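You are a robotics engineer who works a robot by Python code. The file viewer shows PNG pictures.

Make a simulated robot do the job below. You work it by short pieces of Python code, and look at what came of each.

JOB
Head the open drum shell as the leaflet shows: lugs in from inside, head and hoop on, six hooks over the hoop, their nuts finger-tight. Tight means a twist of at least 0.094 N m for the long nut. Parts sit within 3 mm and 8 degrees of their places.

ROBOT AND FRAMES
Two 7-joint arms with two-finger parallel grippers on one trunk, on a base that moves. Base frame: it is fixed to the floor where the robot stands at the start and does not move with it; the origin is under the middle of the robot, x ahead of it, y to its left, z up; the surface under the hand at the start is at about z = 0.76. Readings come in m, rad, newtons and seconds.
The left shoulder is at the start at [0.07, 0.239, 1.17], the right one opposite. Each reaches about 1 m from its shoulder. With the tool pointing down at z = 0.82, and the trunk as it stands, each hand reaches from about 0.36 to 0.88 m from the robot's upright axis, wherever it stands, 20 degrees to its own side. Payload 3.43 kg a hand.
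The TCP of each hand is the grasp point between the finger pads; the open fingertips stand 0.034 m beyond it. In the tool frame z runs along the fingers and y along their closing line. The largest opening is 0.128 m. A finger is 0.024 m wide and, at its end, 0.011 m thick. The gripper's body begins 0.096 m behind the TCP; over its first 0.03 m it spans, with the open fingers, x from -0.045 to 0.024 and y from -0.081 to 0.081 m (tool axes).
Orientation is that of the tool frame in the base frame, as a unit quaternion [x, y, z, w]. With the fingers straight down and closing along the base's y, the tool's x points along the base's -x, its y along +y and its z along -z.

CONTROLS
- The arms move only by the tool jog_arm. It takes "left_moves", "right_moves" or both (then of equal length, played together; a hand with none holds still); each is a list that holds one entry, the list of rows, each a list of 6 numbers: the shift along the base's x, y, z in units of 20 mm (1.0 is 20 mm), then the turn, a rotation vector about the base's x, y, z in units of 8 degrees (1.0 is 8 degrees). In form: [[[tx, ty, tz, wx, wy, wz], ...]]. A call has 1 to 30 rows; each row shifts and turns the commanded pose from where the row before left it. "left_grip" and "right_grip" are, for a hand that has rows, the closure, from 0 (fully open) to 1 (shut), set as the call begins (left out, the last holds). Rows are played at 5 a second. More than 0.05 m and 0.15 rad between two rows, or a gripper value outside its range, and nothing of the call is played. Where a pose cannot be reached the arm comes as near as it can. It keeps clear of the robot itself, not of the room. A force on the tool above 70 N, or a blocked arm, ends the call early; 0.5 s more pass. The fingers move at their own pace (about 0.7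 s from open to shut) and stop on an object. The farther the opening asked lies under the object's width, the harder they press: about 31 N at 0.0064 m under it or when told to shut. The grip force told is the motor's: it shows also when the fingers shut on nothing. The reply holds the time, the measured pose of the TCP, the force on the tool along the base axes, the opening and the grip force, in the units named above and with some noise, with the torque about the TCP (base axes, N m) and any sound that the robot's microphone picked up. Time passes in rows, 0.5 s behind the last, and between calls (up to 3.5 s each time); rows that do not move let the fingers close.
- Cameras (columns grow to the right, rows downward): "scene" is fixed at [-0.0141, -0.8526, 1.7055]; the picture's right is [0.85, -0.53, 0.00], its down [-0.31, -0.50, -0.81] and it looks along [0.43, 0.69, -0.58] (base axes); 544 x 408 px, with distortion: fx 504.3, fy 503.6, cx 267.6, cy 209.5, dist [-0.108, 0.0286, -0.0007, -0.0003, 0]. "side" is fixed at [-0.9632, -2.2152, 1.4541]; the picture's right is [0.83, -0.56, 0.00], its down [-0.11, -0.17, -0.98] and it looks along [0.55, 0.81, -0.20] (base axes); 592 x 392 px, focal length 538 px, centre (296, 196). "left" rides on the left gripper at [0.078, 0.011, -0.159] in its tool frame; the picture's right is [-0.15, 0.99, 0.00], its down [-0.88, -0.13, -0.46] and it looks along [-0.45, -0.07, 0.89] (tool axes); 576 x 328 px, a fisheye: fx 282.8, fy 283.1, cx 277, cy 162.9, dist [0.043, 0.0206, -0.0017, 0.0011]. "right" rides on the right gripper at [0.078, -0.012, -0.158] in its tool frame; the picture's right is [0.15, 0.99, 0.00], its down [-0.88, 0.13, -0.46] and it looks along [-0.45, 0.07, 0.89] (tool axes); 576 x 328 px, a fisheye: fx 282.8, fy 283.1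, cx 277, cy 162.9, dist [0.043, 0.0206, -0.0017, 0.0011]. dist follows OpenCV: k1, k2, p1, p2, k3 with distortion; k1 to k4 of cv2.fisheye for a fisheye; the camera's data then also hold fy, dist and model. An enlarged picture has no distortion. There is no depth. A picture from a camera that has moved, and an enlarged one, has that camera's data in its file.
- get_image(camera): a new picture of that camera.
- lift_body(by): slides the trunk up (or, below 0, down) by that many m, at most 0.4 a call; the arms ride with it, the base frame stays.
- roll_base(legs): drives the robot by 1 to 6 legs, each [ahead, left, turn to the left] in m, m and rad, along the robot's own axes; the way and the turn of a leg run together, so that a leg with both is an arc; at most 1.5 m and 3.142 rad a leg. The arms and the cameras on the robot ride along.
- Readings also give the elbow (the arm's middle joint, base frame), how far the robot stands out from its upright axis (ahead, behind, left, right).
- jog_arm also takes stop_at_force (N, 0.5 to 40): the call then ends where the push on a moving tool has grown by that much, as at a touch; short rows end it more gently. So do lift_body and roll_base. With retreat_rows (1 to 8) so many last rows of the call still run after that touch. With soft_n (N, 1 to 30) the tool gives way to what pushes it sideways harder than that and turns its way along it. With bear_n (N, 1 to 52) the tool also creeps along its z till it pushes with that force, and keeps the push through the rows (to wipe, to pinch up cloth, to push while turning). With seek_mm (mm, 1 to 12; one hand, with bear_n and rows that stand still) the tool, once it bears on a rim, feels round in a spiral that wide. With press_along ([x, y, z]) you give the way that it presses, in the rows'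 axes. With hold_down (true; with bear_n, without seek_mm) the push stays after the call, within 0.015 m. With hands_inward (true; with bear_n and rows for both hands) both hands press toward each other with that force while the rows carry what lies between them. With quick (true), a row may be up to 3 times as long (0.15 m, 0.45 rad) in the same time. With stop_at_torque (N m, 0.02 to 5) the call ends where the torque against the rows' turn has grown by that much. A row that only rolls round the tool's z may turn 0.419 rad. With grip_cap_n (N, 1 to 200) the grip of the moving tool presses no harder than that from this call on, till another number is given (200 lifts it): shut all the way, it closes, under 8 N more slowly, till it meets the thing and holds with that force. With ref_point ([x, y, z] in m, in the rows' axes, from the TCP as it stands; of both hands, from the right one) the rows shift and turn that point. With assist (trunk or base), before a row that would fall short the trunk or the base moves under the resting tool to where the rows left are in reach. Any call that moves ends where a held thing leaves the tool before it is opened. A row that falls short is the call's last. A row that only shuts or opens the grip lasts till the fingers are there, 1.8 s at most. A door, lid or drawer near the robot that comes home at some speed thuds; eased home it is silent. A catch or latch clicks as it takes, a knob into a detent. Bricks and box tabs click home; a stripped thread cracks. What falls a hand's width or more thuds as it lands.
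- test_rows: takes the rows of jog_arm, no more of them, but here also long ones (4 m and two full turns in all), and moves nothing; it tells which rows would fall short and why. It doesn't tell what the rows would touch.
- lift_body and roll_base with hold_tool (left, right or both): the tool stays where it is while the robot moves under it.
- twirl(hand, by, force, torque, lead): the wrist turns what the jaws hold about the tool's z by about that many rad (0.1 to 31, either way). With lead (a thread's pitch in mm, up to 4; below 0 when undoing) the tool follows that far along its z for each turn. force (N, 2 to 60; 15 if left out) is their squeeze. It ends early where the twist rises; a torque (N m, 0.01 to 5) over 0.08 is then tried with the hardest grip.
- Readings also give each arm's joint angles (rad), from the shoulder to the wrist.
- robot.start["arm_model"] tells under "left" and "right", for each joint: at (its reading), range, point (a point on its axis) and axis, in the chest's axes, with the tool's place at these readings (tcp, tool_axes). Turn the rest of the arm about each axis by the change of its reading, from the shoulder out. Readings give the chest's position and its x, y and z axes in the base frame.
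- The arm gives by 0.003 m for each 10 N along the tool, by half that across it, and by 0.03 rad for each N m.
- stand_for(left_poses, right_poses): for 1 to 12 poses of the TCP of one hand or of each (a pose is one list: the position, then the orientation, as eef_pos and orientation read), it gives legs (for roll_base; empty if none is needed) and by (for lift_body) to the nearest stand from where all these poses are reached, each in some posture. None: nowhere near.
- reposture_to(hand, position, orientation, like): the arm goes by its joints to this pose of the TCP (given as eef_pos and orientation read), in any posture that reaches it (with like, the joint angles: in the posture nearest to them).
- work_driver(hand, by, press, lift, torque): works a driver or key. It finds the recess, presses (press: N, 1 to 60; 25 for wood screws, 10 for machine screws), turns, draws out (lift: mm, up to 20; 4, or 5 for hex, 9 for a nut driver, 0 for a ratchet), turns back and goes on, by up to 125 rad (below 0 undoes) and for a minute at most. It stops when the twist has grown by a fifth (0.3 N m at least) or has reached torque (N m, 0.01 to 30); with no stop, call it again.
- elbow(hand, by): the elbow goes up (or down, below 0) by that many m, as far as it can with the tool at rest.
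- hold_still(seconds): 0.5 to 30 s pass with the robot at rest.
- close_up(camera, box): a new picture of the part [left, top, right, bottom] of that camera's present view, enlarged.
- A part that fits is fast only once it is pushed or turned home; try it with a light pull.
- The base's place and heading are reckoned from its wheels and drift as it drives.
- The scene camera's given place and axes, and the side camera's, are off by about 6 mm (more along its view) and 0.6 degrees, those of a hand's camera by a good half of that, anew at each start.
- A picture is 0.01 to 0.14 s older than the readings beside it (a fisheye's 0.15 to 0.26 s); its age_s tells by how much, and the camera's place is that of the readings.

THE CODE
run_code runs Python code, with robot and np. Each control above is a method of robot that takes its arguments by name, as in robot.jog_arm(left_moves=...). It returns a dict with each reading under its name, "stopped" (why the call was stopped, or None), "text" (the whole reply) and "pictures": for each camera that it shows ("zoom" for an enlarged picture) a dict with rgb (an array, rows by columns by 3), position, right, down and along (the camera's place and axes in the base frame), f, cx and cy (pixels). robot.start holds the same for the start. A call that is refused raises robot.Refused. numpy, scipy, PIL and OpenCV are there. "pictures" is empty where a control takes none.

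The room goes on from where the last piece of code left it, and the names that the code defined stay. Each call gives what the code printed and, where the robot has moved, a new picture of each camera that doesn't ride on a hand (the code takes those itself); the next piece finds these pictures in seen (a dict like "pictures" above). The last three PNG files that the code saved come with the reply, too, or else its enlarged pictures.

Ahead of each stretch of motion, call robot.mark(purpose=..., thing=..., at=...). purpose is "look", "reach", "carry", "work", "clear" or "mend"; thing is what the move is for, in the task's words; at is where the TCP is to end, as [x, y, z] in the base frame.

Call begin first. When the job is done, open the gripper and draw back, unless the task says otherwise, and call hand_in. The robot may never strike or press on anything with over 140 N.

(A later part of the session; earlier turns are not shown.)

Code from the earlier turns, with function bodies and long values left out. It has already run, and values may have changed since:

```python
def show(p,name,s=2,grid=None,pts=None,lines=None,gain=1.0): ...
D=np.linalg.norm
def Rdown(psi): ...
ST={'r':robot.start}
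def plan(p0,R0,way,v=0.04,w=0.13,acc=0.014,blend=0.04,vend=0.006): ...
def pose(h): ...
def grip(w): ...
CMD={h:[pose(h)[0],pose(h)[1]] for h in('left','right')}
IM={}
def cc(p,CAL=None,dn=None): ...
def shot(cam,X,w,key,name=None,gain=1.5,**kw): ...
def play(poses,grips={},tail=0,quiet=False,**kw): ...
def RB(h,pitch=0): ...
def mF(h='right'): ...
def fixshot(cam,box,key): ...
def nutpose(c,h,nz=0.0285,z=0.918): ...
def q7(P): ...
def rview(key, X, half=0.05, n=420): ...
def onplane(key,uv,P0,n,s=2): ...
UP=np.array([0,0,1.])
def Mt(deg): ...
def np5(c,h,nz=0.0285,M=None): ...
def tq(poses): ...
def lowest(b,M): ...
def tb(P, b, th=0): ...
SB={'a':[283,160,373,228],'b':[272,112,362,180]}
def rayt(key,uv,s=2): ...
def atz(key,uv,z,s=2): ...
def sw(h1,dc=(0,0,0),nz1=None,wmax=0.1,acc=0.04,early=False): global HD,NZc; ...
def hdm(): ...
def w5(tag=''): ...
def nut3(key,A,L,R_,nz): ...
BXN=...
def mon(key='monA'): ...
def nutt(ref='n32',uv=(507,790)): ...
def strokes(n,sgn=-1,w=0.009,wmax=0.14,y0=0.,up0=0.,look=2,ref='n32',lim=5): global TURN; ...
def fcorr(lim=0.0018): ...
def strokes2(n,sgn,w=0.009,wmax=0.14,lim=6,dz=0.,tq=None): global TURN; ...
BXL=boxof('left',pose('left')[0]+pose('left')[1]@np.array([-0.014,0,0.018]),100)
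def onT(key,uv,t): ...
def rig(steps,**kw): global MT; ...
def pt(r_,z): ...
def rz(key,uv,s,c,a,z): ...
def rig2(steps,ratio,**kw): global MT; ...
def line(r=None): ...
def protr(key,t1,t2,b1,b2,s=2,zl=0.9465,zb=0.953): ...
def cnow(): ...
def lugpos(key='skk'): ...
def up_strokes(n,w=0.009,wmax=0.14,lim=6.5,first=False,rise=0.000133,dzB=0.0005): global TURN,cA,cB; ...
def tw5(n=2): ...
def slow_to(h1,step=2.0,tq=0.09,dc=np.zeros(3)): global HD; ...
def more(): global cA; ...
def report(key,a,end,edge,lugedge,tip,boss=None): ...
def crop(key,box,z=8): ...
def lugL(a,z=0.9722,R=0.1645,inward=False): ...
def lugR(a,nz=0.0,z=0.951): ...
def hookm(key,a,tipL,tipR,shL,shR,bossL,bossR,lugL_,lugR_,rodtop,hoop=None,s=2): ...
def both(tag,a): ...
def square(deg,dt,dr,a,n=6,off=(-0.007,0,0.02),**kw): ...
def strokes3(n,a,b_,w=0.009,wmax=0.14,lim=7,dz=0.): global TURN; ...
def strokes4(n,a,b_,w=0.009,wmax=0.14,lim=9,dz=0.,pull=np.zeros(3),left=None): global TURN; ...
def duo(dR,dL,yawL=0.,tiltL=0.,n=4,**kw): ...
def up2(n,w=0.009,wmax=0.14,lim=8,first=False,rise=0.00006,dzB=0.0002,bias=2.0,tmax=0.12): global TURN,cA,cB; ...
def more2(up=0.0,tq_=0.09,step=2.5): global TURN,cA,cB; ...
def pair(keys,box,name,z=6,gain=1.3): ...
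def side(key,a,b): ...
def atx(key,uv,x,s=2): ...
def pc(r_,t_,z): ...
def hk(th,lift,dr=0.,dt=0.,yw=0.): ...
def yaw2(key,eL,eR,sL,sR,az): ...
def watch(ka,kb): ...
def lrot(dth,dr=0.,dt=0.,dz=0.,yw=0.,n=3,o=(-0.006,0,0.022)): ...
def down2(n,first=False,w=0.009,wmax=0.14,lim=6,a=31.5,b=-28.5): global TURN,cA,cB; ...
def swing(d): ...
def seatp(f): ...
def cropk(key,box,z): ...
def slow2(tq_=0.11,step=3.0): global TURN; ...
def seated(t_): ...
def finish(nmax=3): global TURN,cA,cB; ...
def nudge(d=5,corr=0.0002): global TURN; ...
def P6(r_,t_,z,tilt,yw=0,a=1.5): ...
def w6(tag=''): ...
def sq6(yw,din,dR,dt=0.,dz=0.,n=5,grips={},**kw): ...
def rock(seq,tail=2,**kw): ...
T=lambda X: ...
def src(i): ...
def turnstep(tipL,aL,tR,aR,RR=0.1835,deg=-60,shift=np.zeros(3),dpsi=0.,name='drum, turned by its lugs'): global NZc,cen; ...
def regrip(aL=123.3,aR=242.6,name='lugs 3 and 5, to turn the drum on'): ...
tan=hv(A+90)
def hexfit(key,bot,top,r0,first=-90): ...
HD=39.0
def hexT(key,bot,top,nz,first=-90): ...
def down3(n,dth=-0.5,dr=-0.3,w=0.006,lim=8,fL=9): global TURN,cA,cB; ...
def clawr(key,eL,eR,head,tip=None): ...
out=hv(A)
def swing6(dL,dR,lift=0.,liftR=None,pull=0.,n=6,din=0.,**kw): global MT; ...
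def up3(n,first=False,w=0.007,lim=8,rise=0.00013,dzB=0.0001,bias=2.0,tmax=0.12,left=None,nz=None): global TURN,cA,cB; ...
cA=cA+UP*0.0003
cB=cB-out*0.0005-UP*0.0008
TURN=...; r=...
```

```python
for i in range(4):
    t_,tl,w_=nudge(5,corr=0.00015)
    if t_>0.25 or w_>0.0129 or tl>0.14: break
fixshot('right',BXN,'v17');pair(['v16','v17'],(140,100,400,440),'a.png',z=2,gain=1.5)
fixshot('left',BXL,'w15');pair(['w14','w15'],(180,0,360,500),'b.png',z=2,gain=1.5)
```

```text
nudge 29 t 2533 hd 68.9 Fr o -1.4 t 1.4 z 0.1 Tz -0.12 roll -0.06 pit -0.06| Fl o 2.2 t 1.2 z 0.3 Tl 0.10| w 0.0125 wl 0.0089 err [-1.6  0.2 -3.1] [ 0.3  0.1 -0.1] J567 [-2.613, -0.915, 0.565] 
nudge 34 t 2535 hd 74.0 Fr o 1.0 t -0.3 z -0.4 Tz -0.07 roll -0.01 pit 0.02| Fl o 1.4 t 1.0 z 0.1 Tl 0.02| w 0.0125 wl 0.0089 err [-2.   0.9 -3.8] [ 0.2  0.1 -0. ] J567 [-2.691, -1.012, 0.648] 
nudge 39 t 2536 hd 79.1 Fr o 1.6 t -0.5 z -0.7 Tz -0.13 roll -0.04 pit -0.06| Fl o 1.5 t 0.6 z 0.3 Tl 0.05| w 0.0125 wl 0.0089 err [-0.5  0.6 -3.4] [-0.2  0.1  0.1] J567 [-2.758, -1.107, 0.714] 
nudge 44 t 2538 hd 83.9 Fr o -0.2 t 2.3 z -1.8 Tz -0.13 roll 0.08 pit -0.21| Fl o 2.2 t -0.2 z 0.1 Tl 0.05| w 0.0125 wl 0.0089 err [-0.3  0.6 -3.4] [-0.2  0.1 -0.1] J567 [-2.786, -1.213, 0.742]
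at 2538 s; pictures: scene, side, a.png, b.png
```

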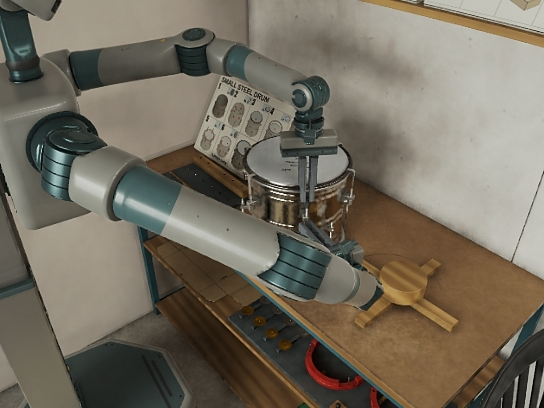

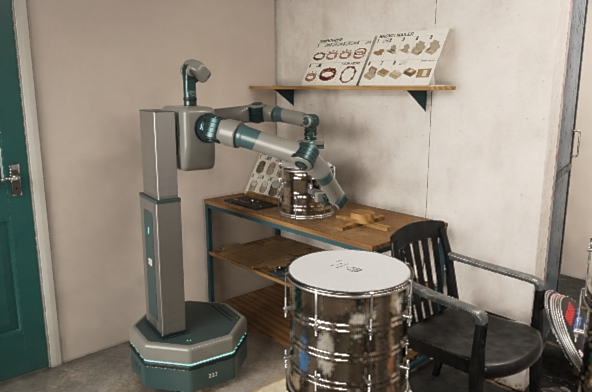

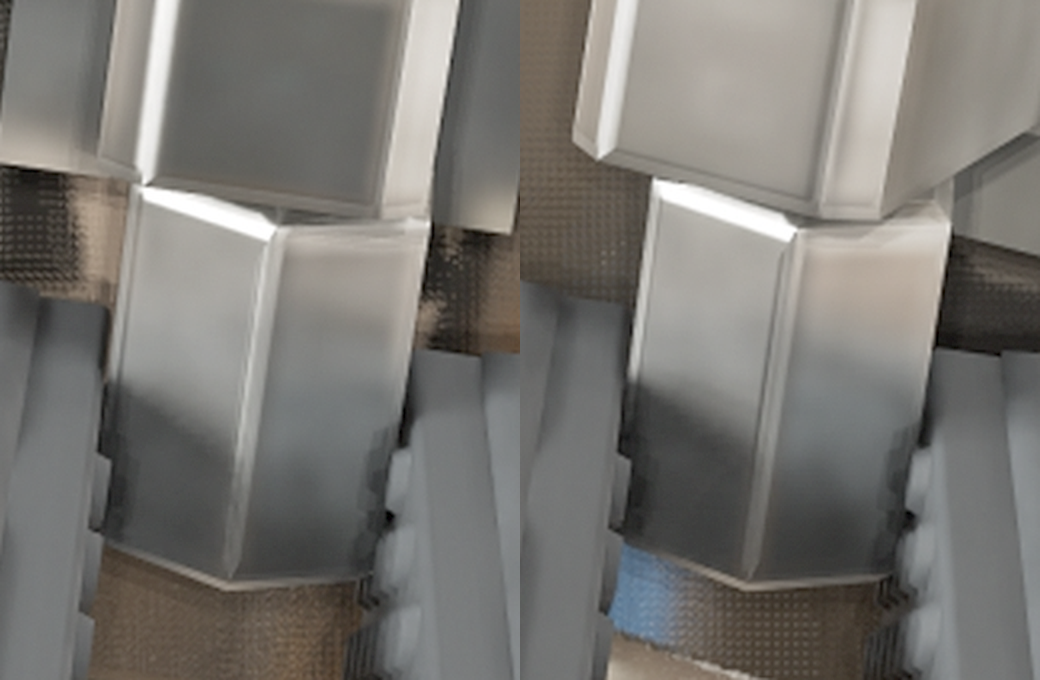

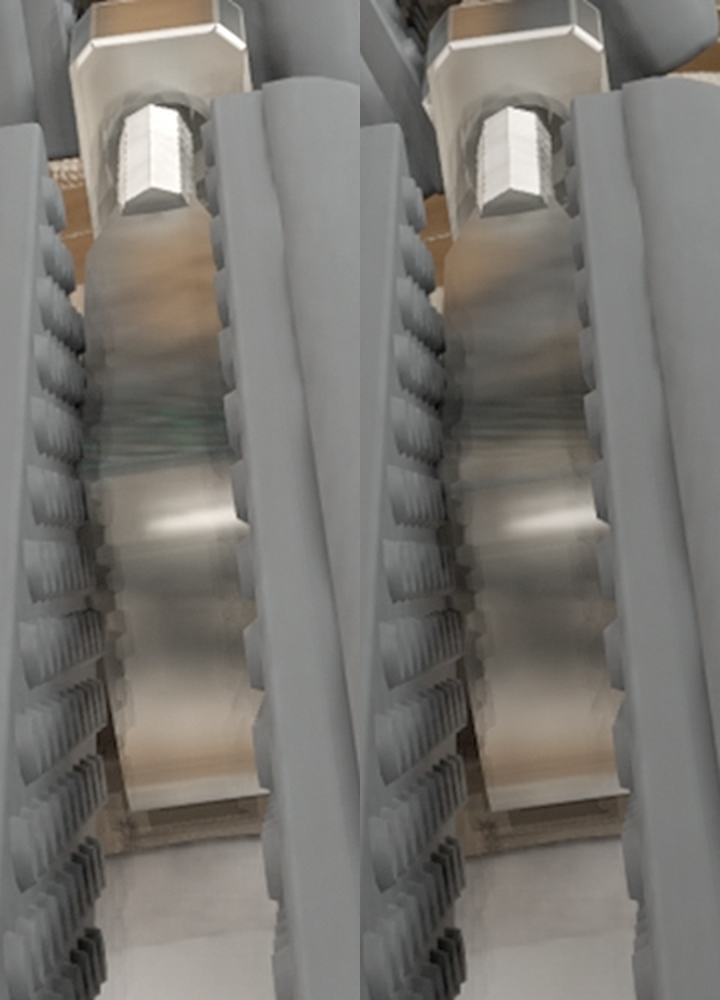

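```python
cB=cnow()+tan*0.0003
r=play({'right':[tuple(CMD['right'])]+sw(24.5,dc=cA-cnow(),nz1=0.0262,wmax=0.145,acc=0.075)},{'right':grip(0.018)},quiet=True);w5('back')
if not r['stopped'] and D(mF())<4:
    r=play({'right':[tuple(CMD['right'])]*2+sw(34,dc=(cB-cA)*0.13,wmax=0.05)},{'right':1.0},quiet=True);TURN+=10;w5('%d'%TURN)
    if r['right_gripper_width']<0.0130 and r['right_ft_torque'][2]>-0.2:
        t_=slow2(tq_=0.13,step=3.5)
fixshot('right',BXN,'v18');pair(['v17','v18'],(140,100,400,440),'a.png',z=2,gain=1.5)
fixshot('left',BXL,'w16');pair(['w15','w16'],(180,0,360,500),'b.png',z=2,gain=1.5)
```

```text
back t 2541 hd 24.8 Fr o 2.3 t -4.2 z 3.3 Tz 0.15 roll 0.04 pit 0.17| Fl o 2.2 t 3.8 z -0.4 Tl -0.04| w 0.0187 wl 0.0089 err [-2.9  0.3 -0. ] [ 0.2 -0.2  0.3] J567 [-1.258, -0.819, -0.92]
at 2541 s; pictures: scene, side, a.png, b.png
```

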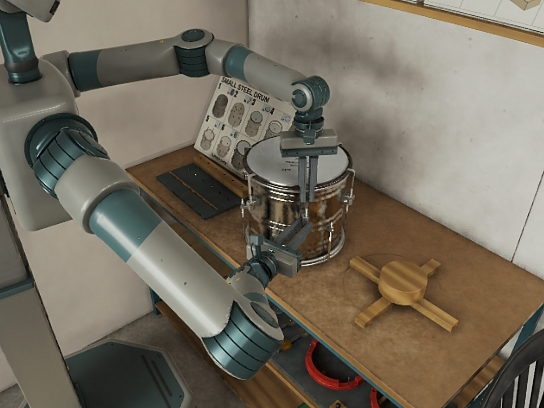

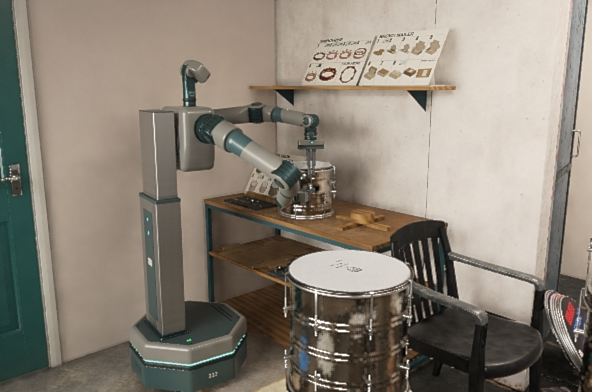

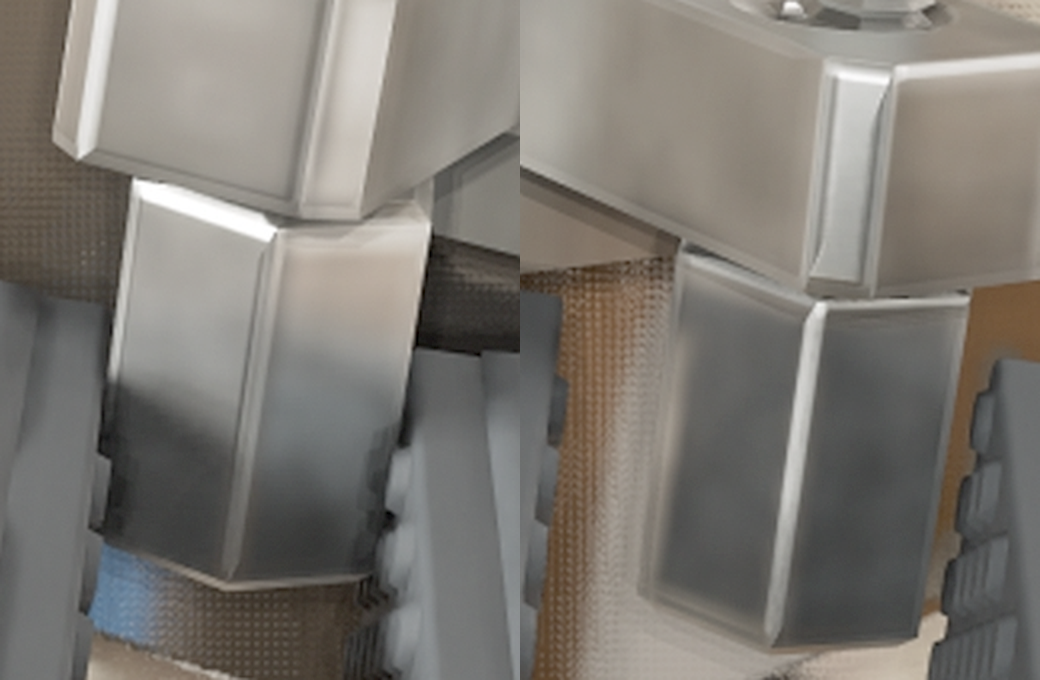

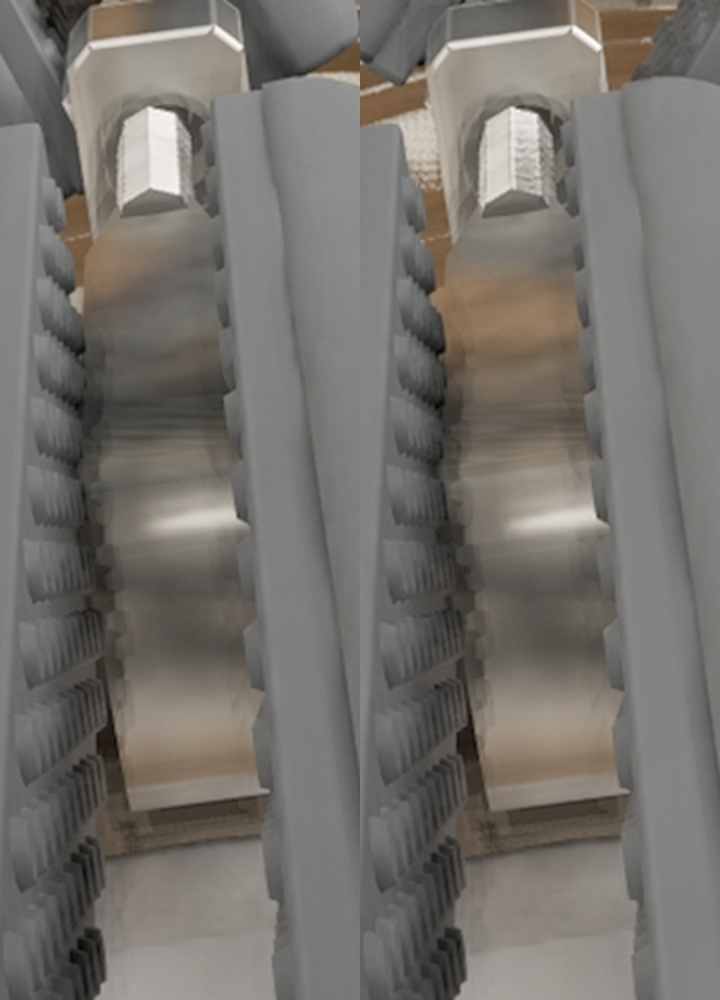

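```python
cA=cA-UP*0.0006+tan*0.0002
r=play({'right':sw(26,dc=cA-cnow(),nz1=0.027)*2},{'right':grip(0.015)},quiet=True);w5('clear')
if D(mF())<4:
    r=play({'right':[tuple(CMD['right'])]+sw(36,dc=(cB-cA)*0.16,wmax=0.05)},{'right':1.0},quiet=True);TURN+=12;w5('%d'%TURN)
    if r['right_gripper_width']<0.0130 and r['right_ft_torque'][2]>-0.2:
        t_=slow2(tq_=0.13,step=3.5)
fixshot('right',BXN,'v18');pair(['v17','v18'],(140,100,400,440),'a.png',z=2,gain=1.5)
fixshot('left',BXL,'w16');pair(['w15','w16'],(180,0,360,500),'b.png',z=2,gain=1.5)
```

```text
clear t 2542 hd 26.2 Fr o 0.3 t 0.3 z -0.1 Tz 0.02 roll -0.00 pit -0.01| Fl o 2.3 t 1.5 z -0.5 Tl 0.00| w 0.0146 wl 0.0089 err [-2.2  0.9 -1.9] [0.1 0.1 0.2] J567 [-1.281, -0.798, -0.88] 
56 t 2544 hd 36.1 Fr o -2.4 t 0.3 z 1.5 Tz -0.16 roll -0.00 pit -0.01| Fl o 2.7 t 1.3 z 0.2 Tl 0.10| w 0.0124 wl 0.0089 err [-1.  -0.5 -2.7] [ 0.1 -0.2  0.1] J567 [-1.604, -0.651, -0.534] 
stop: None HD 86.0
hd 86.0 twist 0.088 F o -0.1 t -0.2 z 1.5 | left Tz 0.120 F o 2.4 t 1.7 z -0.5 w 0.0137
TURN 107
at 2548 s; pictures: scene, side, a.png, b.png
```

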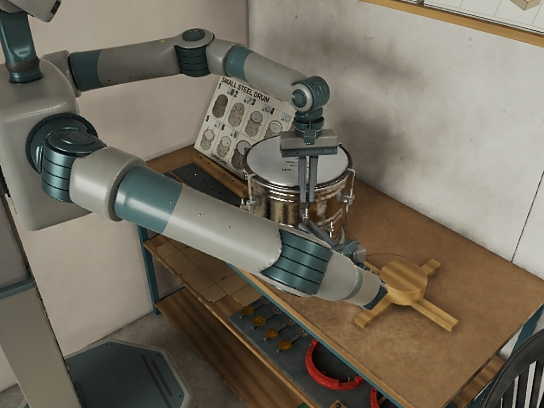

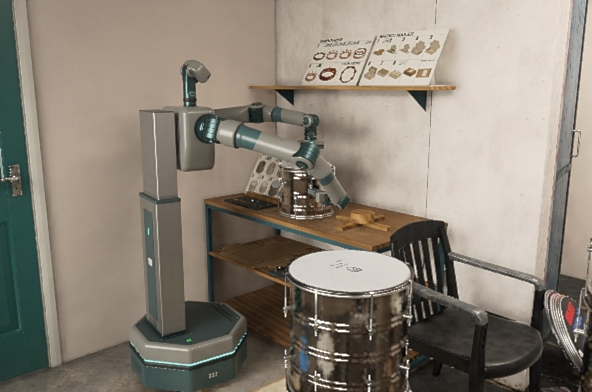

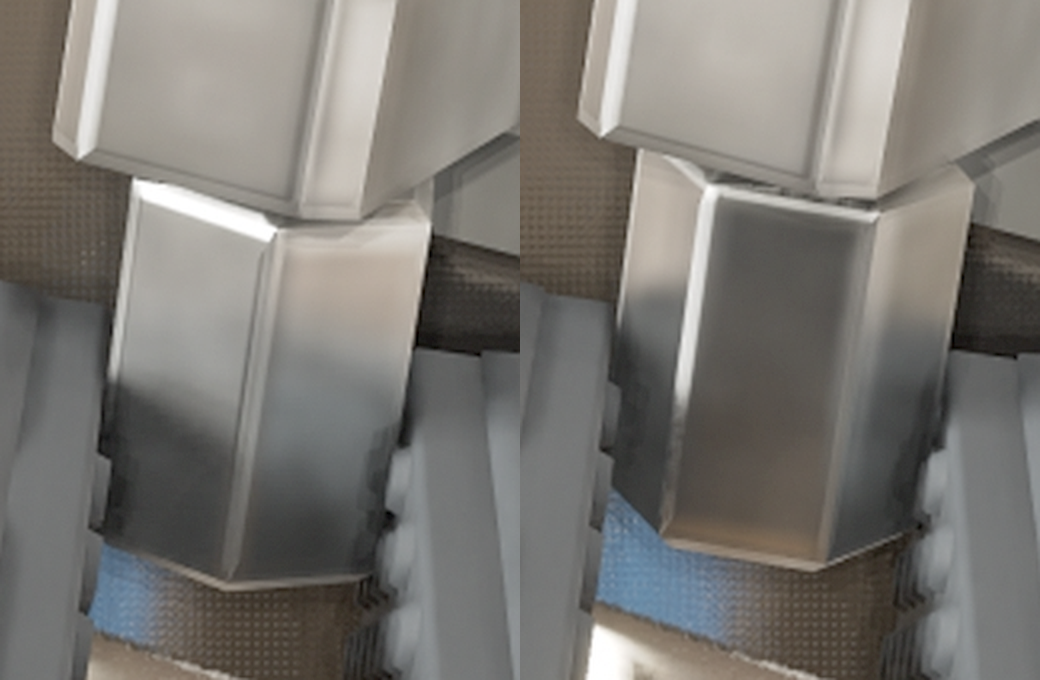

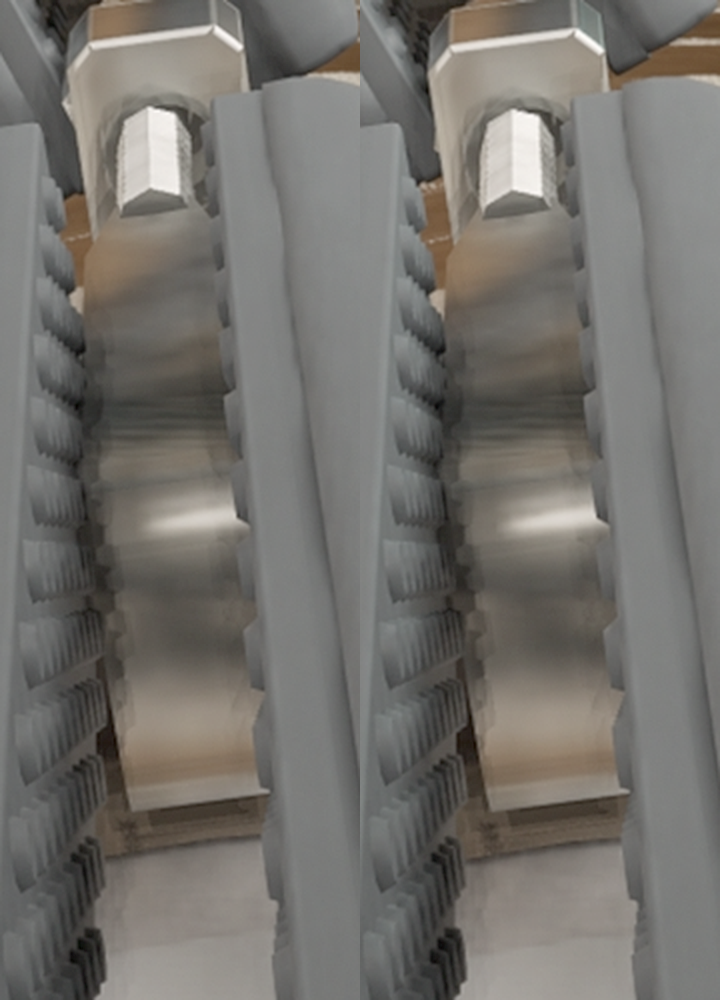

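```python
q=hexT('v18',[(368,688),(422,737),(580,770),(682,725)],[(398,352),(472,390),(637,415),(733,385)],0.027,first=-90)
hN=86+q[3]-30;print('flats parallel to heading %.1f'%hN)
cM=cA+(cB-cA)*(hN-26)/60+UP*0.0009
r=play({'right':[tuple(CMD['right'])]+sw(hN,dc=cM-cnow(),nz1=0.0238,wmax=0.12,acc=0.06)},{'right':grip(0.019)},quiet=True);w5('back')
fixshot('right',BXN,'v19');show(cc(IM['v19']),'a.png',s=2,gain=1.5)
```

```text
v18 x y z phi [ 5.87  0.1  26.82 -4.44 -0.01  0.08] 4.7
flats parallel to heading 51.6
back t 2550 hd 51.9 Fr o -0.4 t -0.5 z -0.8 Tz 0.02 roll -0.01 pit -0.00| Fl o 2.3 t 1.6 z -0.4 Tl 0.00| w 0.0187 wl 0.0089 err [-1.   1.3 -3.7] [0.2 0.2 0.4] J567 [-2.183, -0.663, 0.106]
at 2550 s; pictures: scene, side, a.png
```

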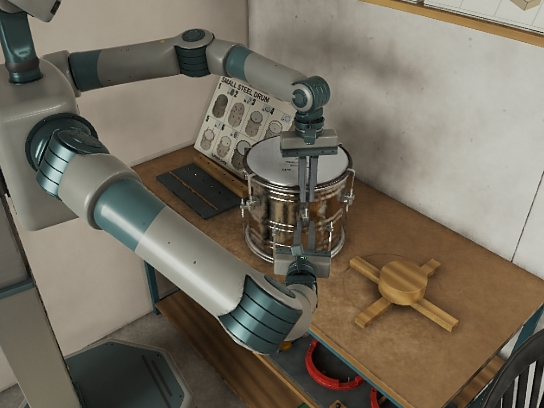

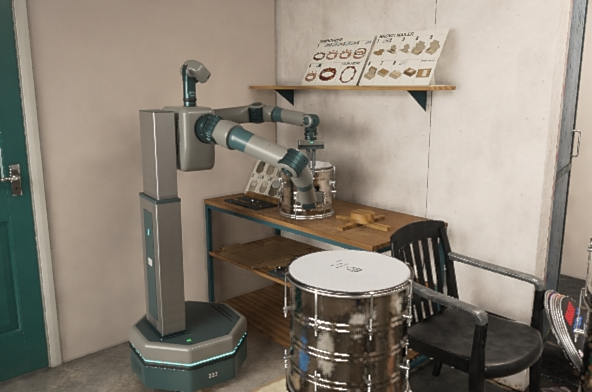

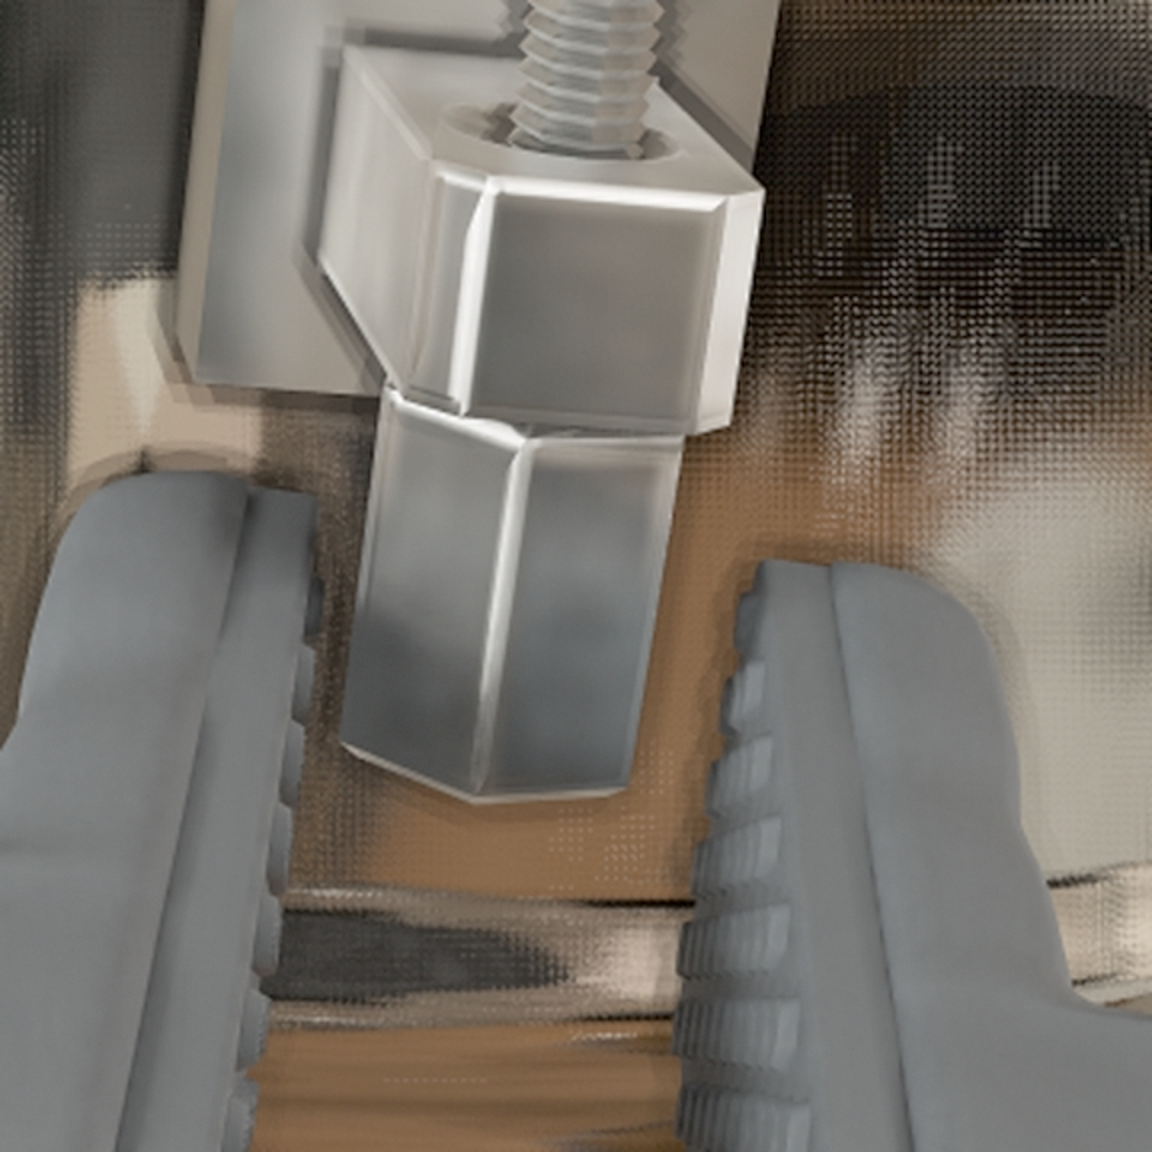

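```python
q=hexT('v19',[(340,743),(477,803),(628,790)],[(388,392),(524,443),(683,442)],0.0245,first=-60)
x_,y_=nut3('v19',(477,803),(340,743),(628,790),0.0245)
p,R=CMD['right'];dc=R[:,0]*(x_-0.0018)+R[:,1]*y_;print(dc*1e3)
P=sw(HD+q[3]+0.01,dc=dc,wmax=0.03)
r=play({'right':P+[P[-1]]*2},quiet=True);w5('up')
if D(mF())<3:
    r=play({'right':[tuple(CMD['right'])]*2+sw(HD+4,wmax=0.03)},{'right':1.0},quiet=True);TURN=72+4;w5('go')
    for i in range(4):
        t_,tl,w_=nudge(4,corr=0.00012)
        if t_>0.27 or w_>0.0129 or tl>0.15: break
fixshot('right',BXN,'v20');pair(['v19','v20'],(140,100,400,460),'a.png',z=2,gain=1.5)
fixshot('left',BXL,'w17');pair(['w16','w17'],(180,0,360,500),'b.png',z=2,gain=1.5)
```

```text
v19 x y z phi [ 5.54 -1.02 23.39 -4.71 -0.    0.09] 2.9
v19 x 4.8 y -1.4 AF 12.95 front y -1.5
[-1.0899  0.865   2.9735]
up t 2552 hd 47.2 Fr o -0.3 t 0.3 z 0.1 Tz 0.02 roll 0.01 pit -0.05| Fl o 3.2 t 2.2 z -0.8 Tl -0.02| w 0.0187 wl 0.0089 err [-2.3  0.  -4.3] [-0.  -0.   0.3] J567 [-2.018, -0.623, -0.08] 
go t 2554 hd 50.7 Fr o 0.8 t 1.2 z -0.9 Tz -0.14 roll -0.03 pit -0.02| Fl o 3.2 t -0.5 z 1.0 Tl 0.09| w 0.0121 wl 0.0089 err [-1.9  0.5 -4. ] [ 0.   0.  -0.1] J567 [-2.149, -0.642, 0.065] 
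nudge 80 t 2555 hd 54.7 Fr o 0.8 t -1.1 z 0.3 Tz -0.31 roll -0.06 pit -0.04| Fl o 3.0 t 1.3 z -0.4 Tl 0.13| w 0.0122 wl 0.0089 err [-1.8 -0.5 -4.8] [-0.   0.2 -0.2] J567 [-2.278, -0.681, 0.206]
at 2555 s; pictures: scene, side, a.png, b.png
```

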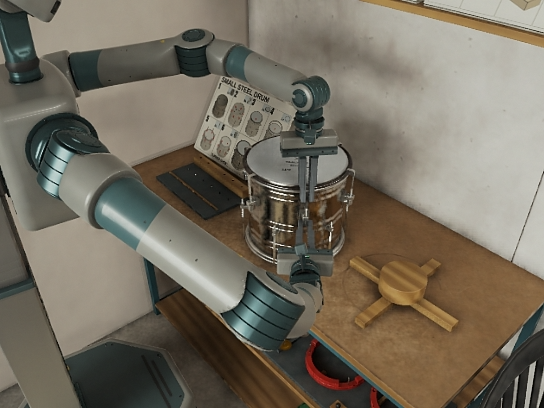

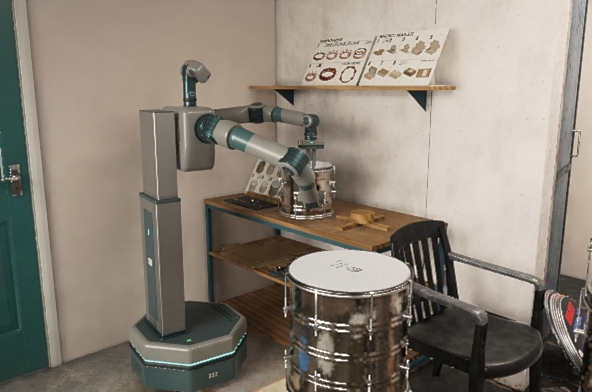

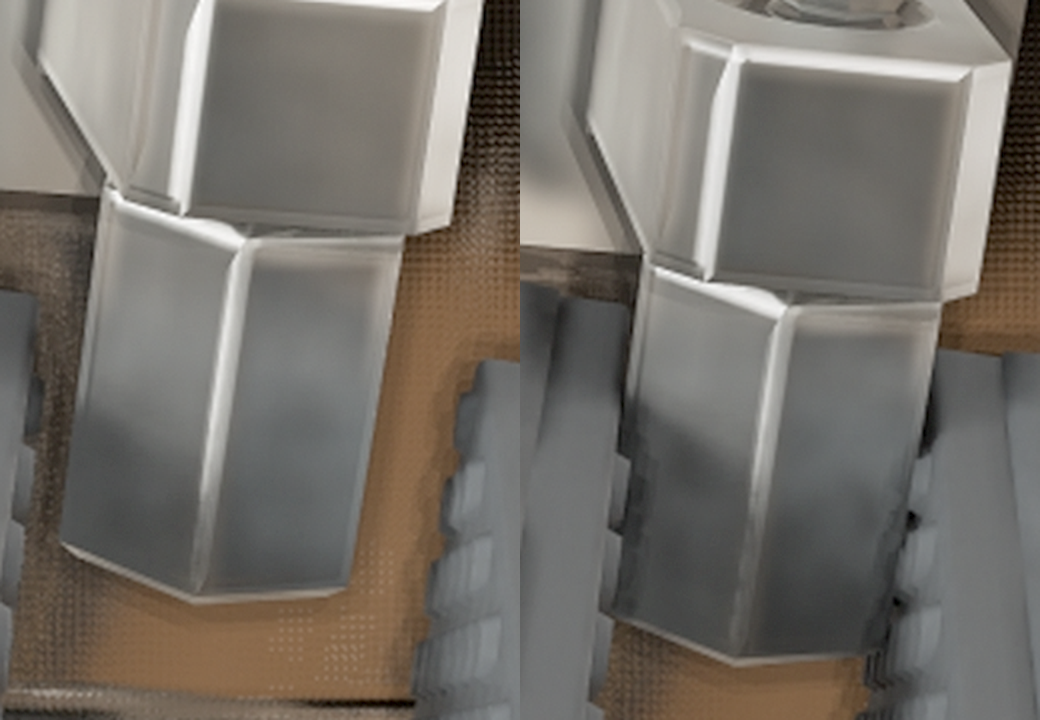

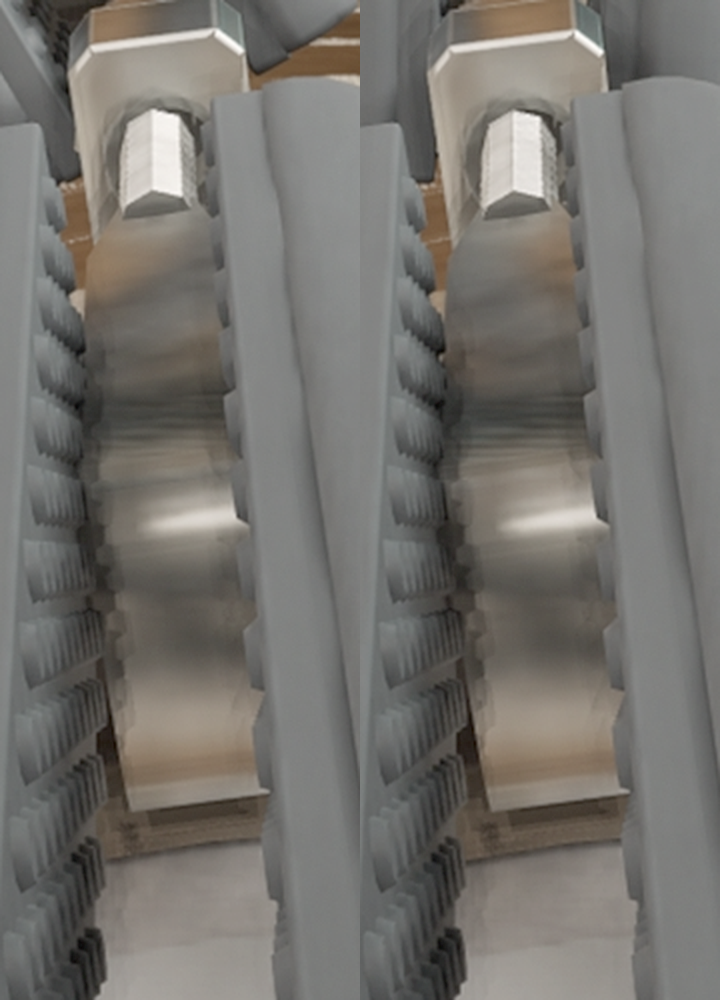

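```python
print(nudge(3,corr=0.0001));tw5(1)
fixshot('right',BXN,'v21');pair(['v20','v21'],(140,100,400,460),'a.png',z=3,gain=1.5)
print(ST['r']['text'][-300:])
```

```text
nudge 83 t 2556 hd 57.4 Fr o 1.0 t 0.9 z 0.1 Tz -0.32 roll 0.04 pit -0.09| Fl o 2.5 t 0.4 z -0.0 Tl 0.18| w 0.0125 wl 0.0089 err [-0.8 -0.8 -3.8] [ 0.   0.1 -0.5] J567 [-2.356, -0.719, 0.291] 
(np.float64(0.31590050727491154), 0.18, 0.0125)
hd 57.5 twist 0.260 F o 1.2 t 2.2 z -0.1 | left Tz 0.180 F o 2.3 t 0.9 z -0.2 w 0.0125
ow: [0.2625, -0.3861, 1.1476]
trunk travel left (down, up): [-0.731, 0.209]
robot x, y, heading: [0.0207, 0.2275, 0.007]
stands out: [0.663, 0.299, 0.31, 0.7]
chest position: [0.0265, 0.2262, 1.2518]
chest axes: [[1.0, 0.0006, -0.0042], [-0.0006, 1.0, 0.0034], [0.0042, -0.0034, 1.0]]
stops so far: 1
at 2557 s; pictures: scene, side, a.png
```

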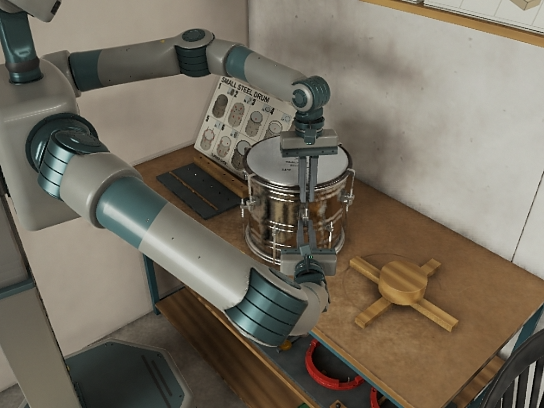

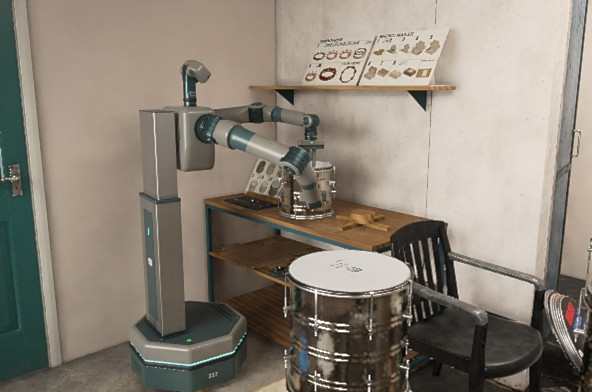

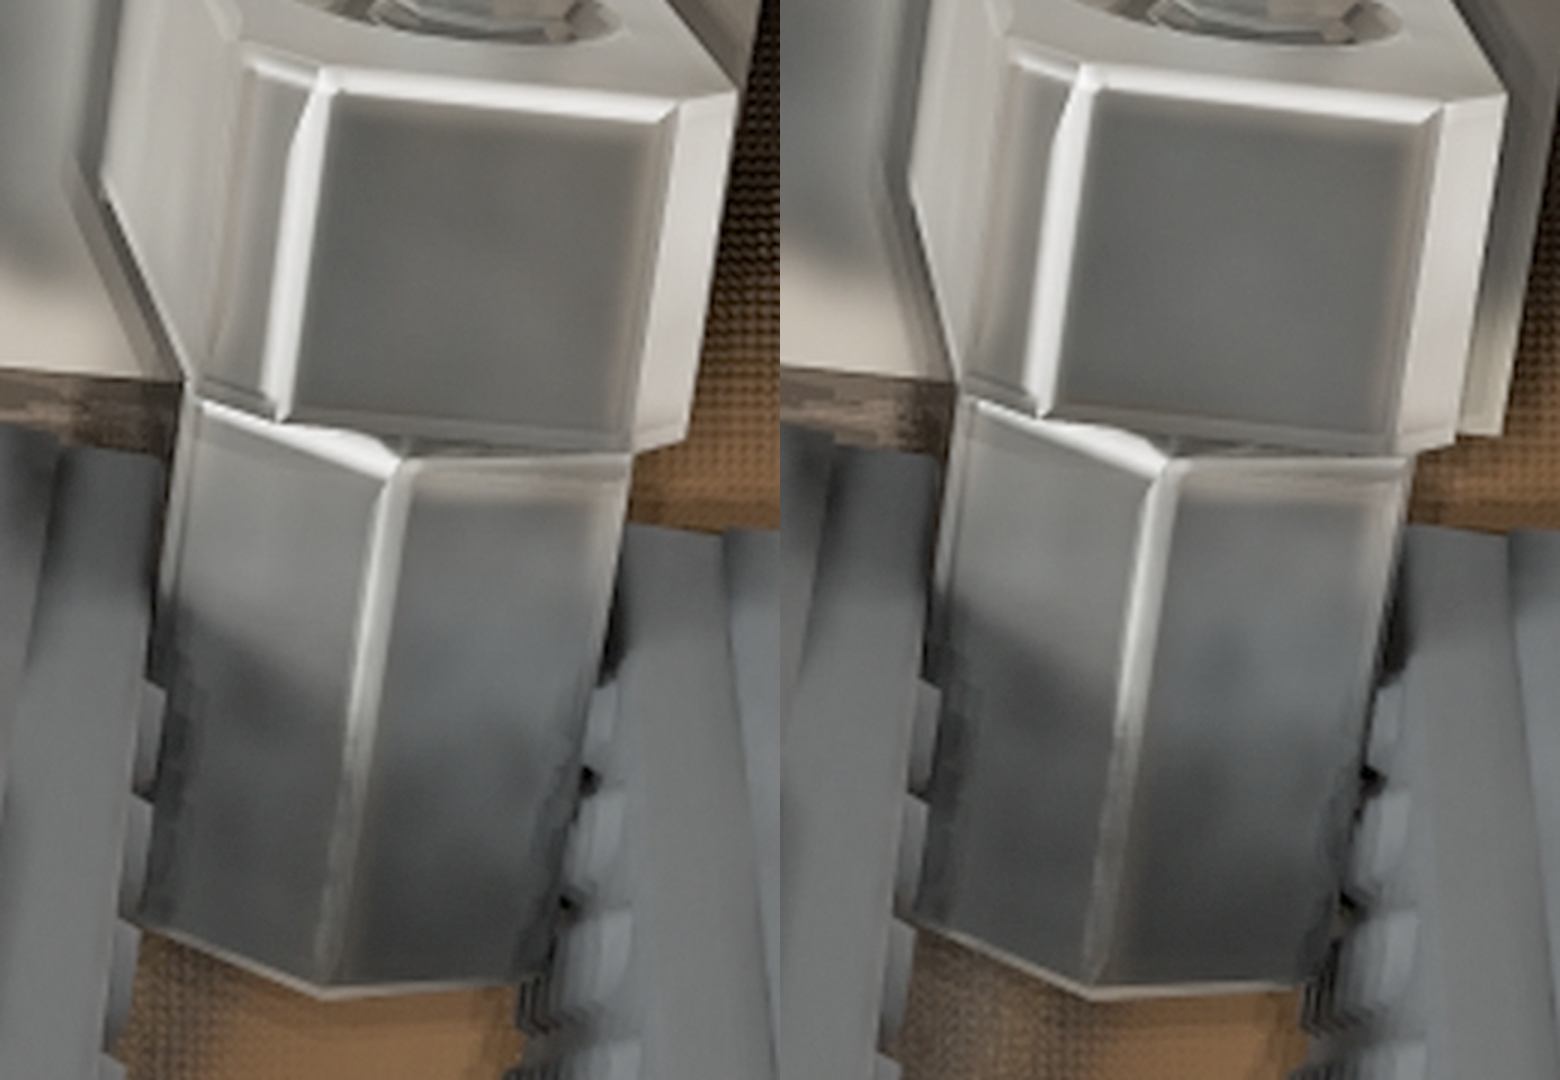

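```python
p,R=CMD['right'];pl_,Rl_=CMD['left']
robot.mark(purpose='clear',thing='nut and hook 6',at=list(map(float,pc(167,3.5,1084))))
pr1=pc(205,4.5,945);Rr1=RB(63.3)
PR=[(p,R)]*2+plan(p,R,[(p-R[:,2]*0.016,R,0.01),(pr1,Rr1)],v=0.015,w=0.07)
r=play({'right':[(p,R)]*2},{'right':grip(0.026)},quiet=True)
PL=[(pl_,Rl_)]*2+plan(pl_,Rl_,[(pl_-Rl_[:,2]*0.03+out*0.004,Rl_,0.015),(pc(167,3.5,1084),Rdown(63.3))],v=0.022)
r=play({'left':PL,'right':PR[1:]},{'left':grip(0.030)},tail=2,quiet=True);w5('clear')
shot('left',pc(156,3,1005),100,'x6a','a.png')
shot('right',pc(157,3,960),130,'x6b','b.png')
fixshot('scene',SB['a'],'mA7');show(cc(IM['mA7']),'c.png',s=2,gain=1.3)
```

```text
clear t 2560 hd 63.6 Fr o -0.1 t -0.2 z 0.1 Tz 0.01 roll -0.00 pit -0.01| Fl o -0.1 t -0.1 z 0.2 Tl -0.01| w 0.0258 wl 0.0298 err [-1.1  0.2 -2.6] [0.1 0.  0.3] J567 [-2.545, -0.822, 0.499]
at 2560 s; pictures: scene, side, a.png, b.png, c.png
```

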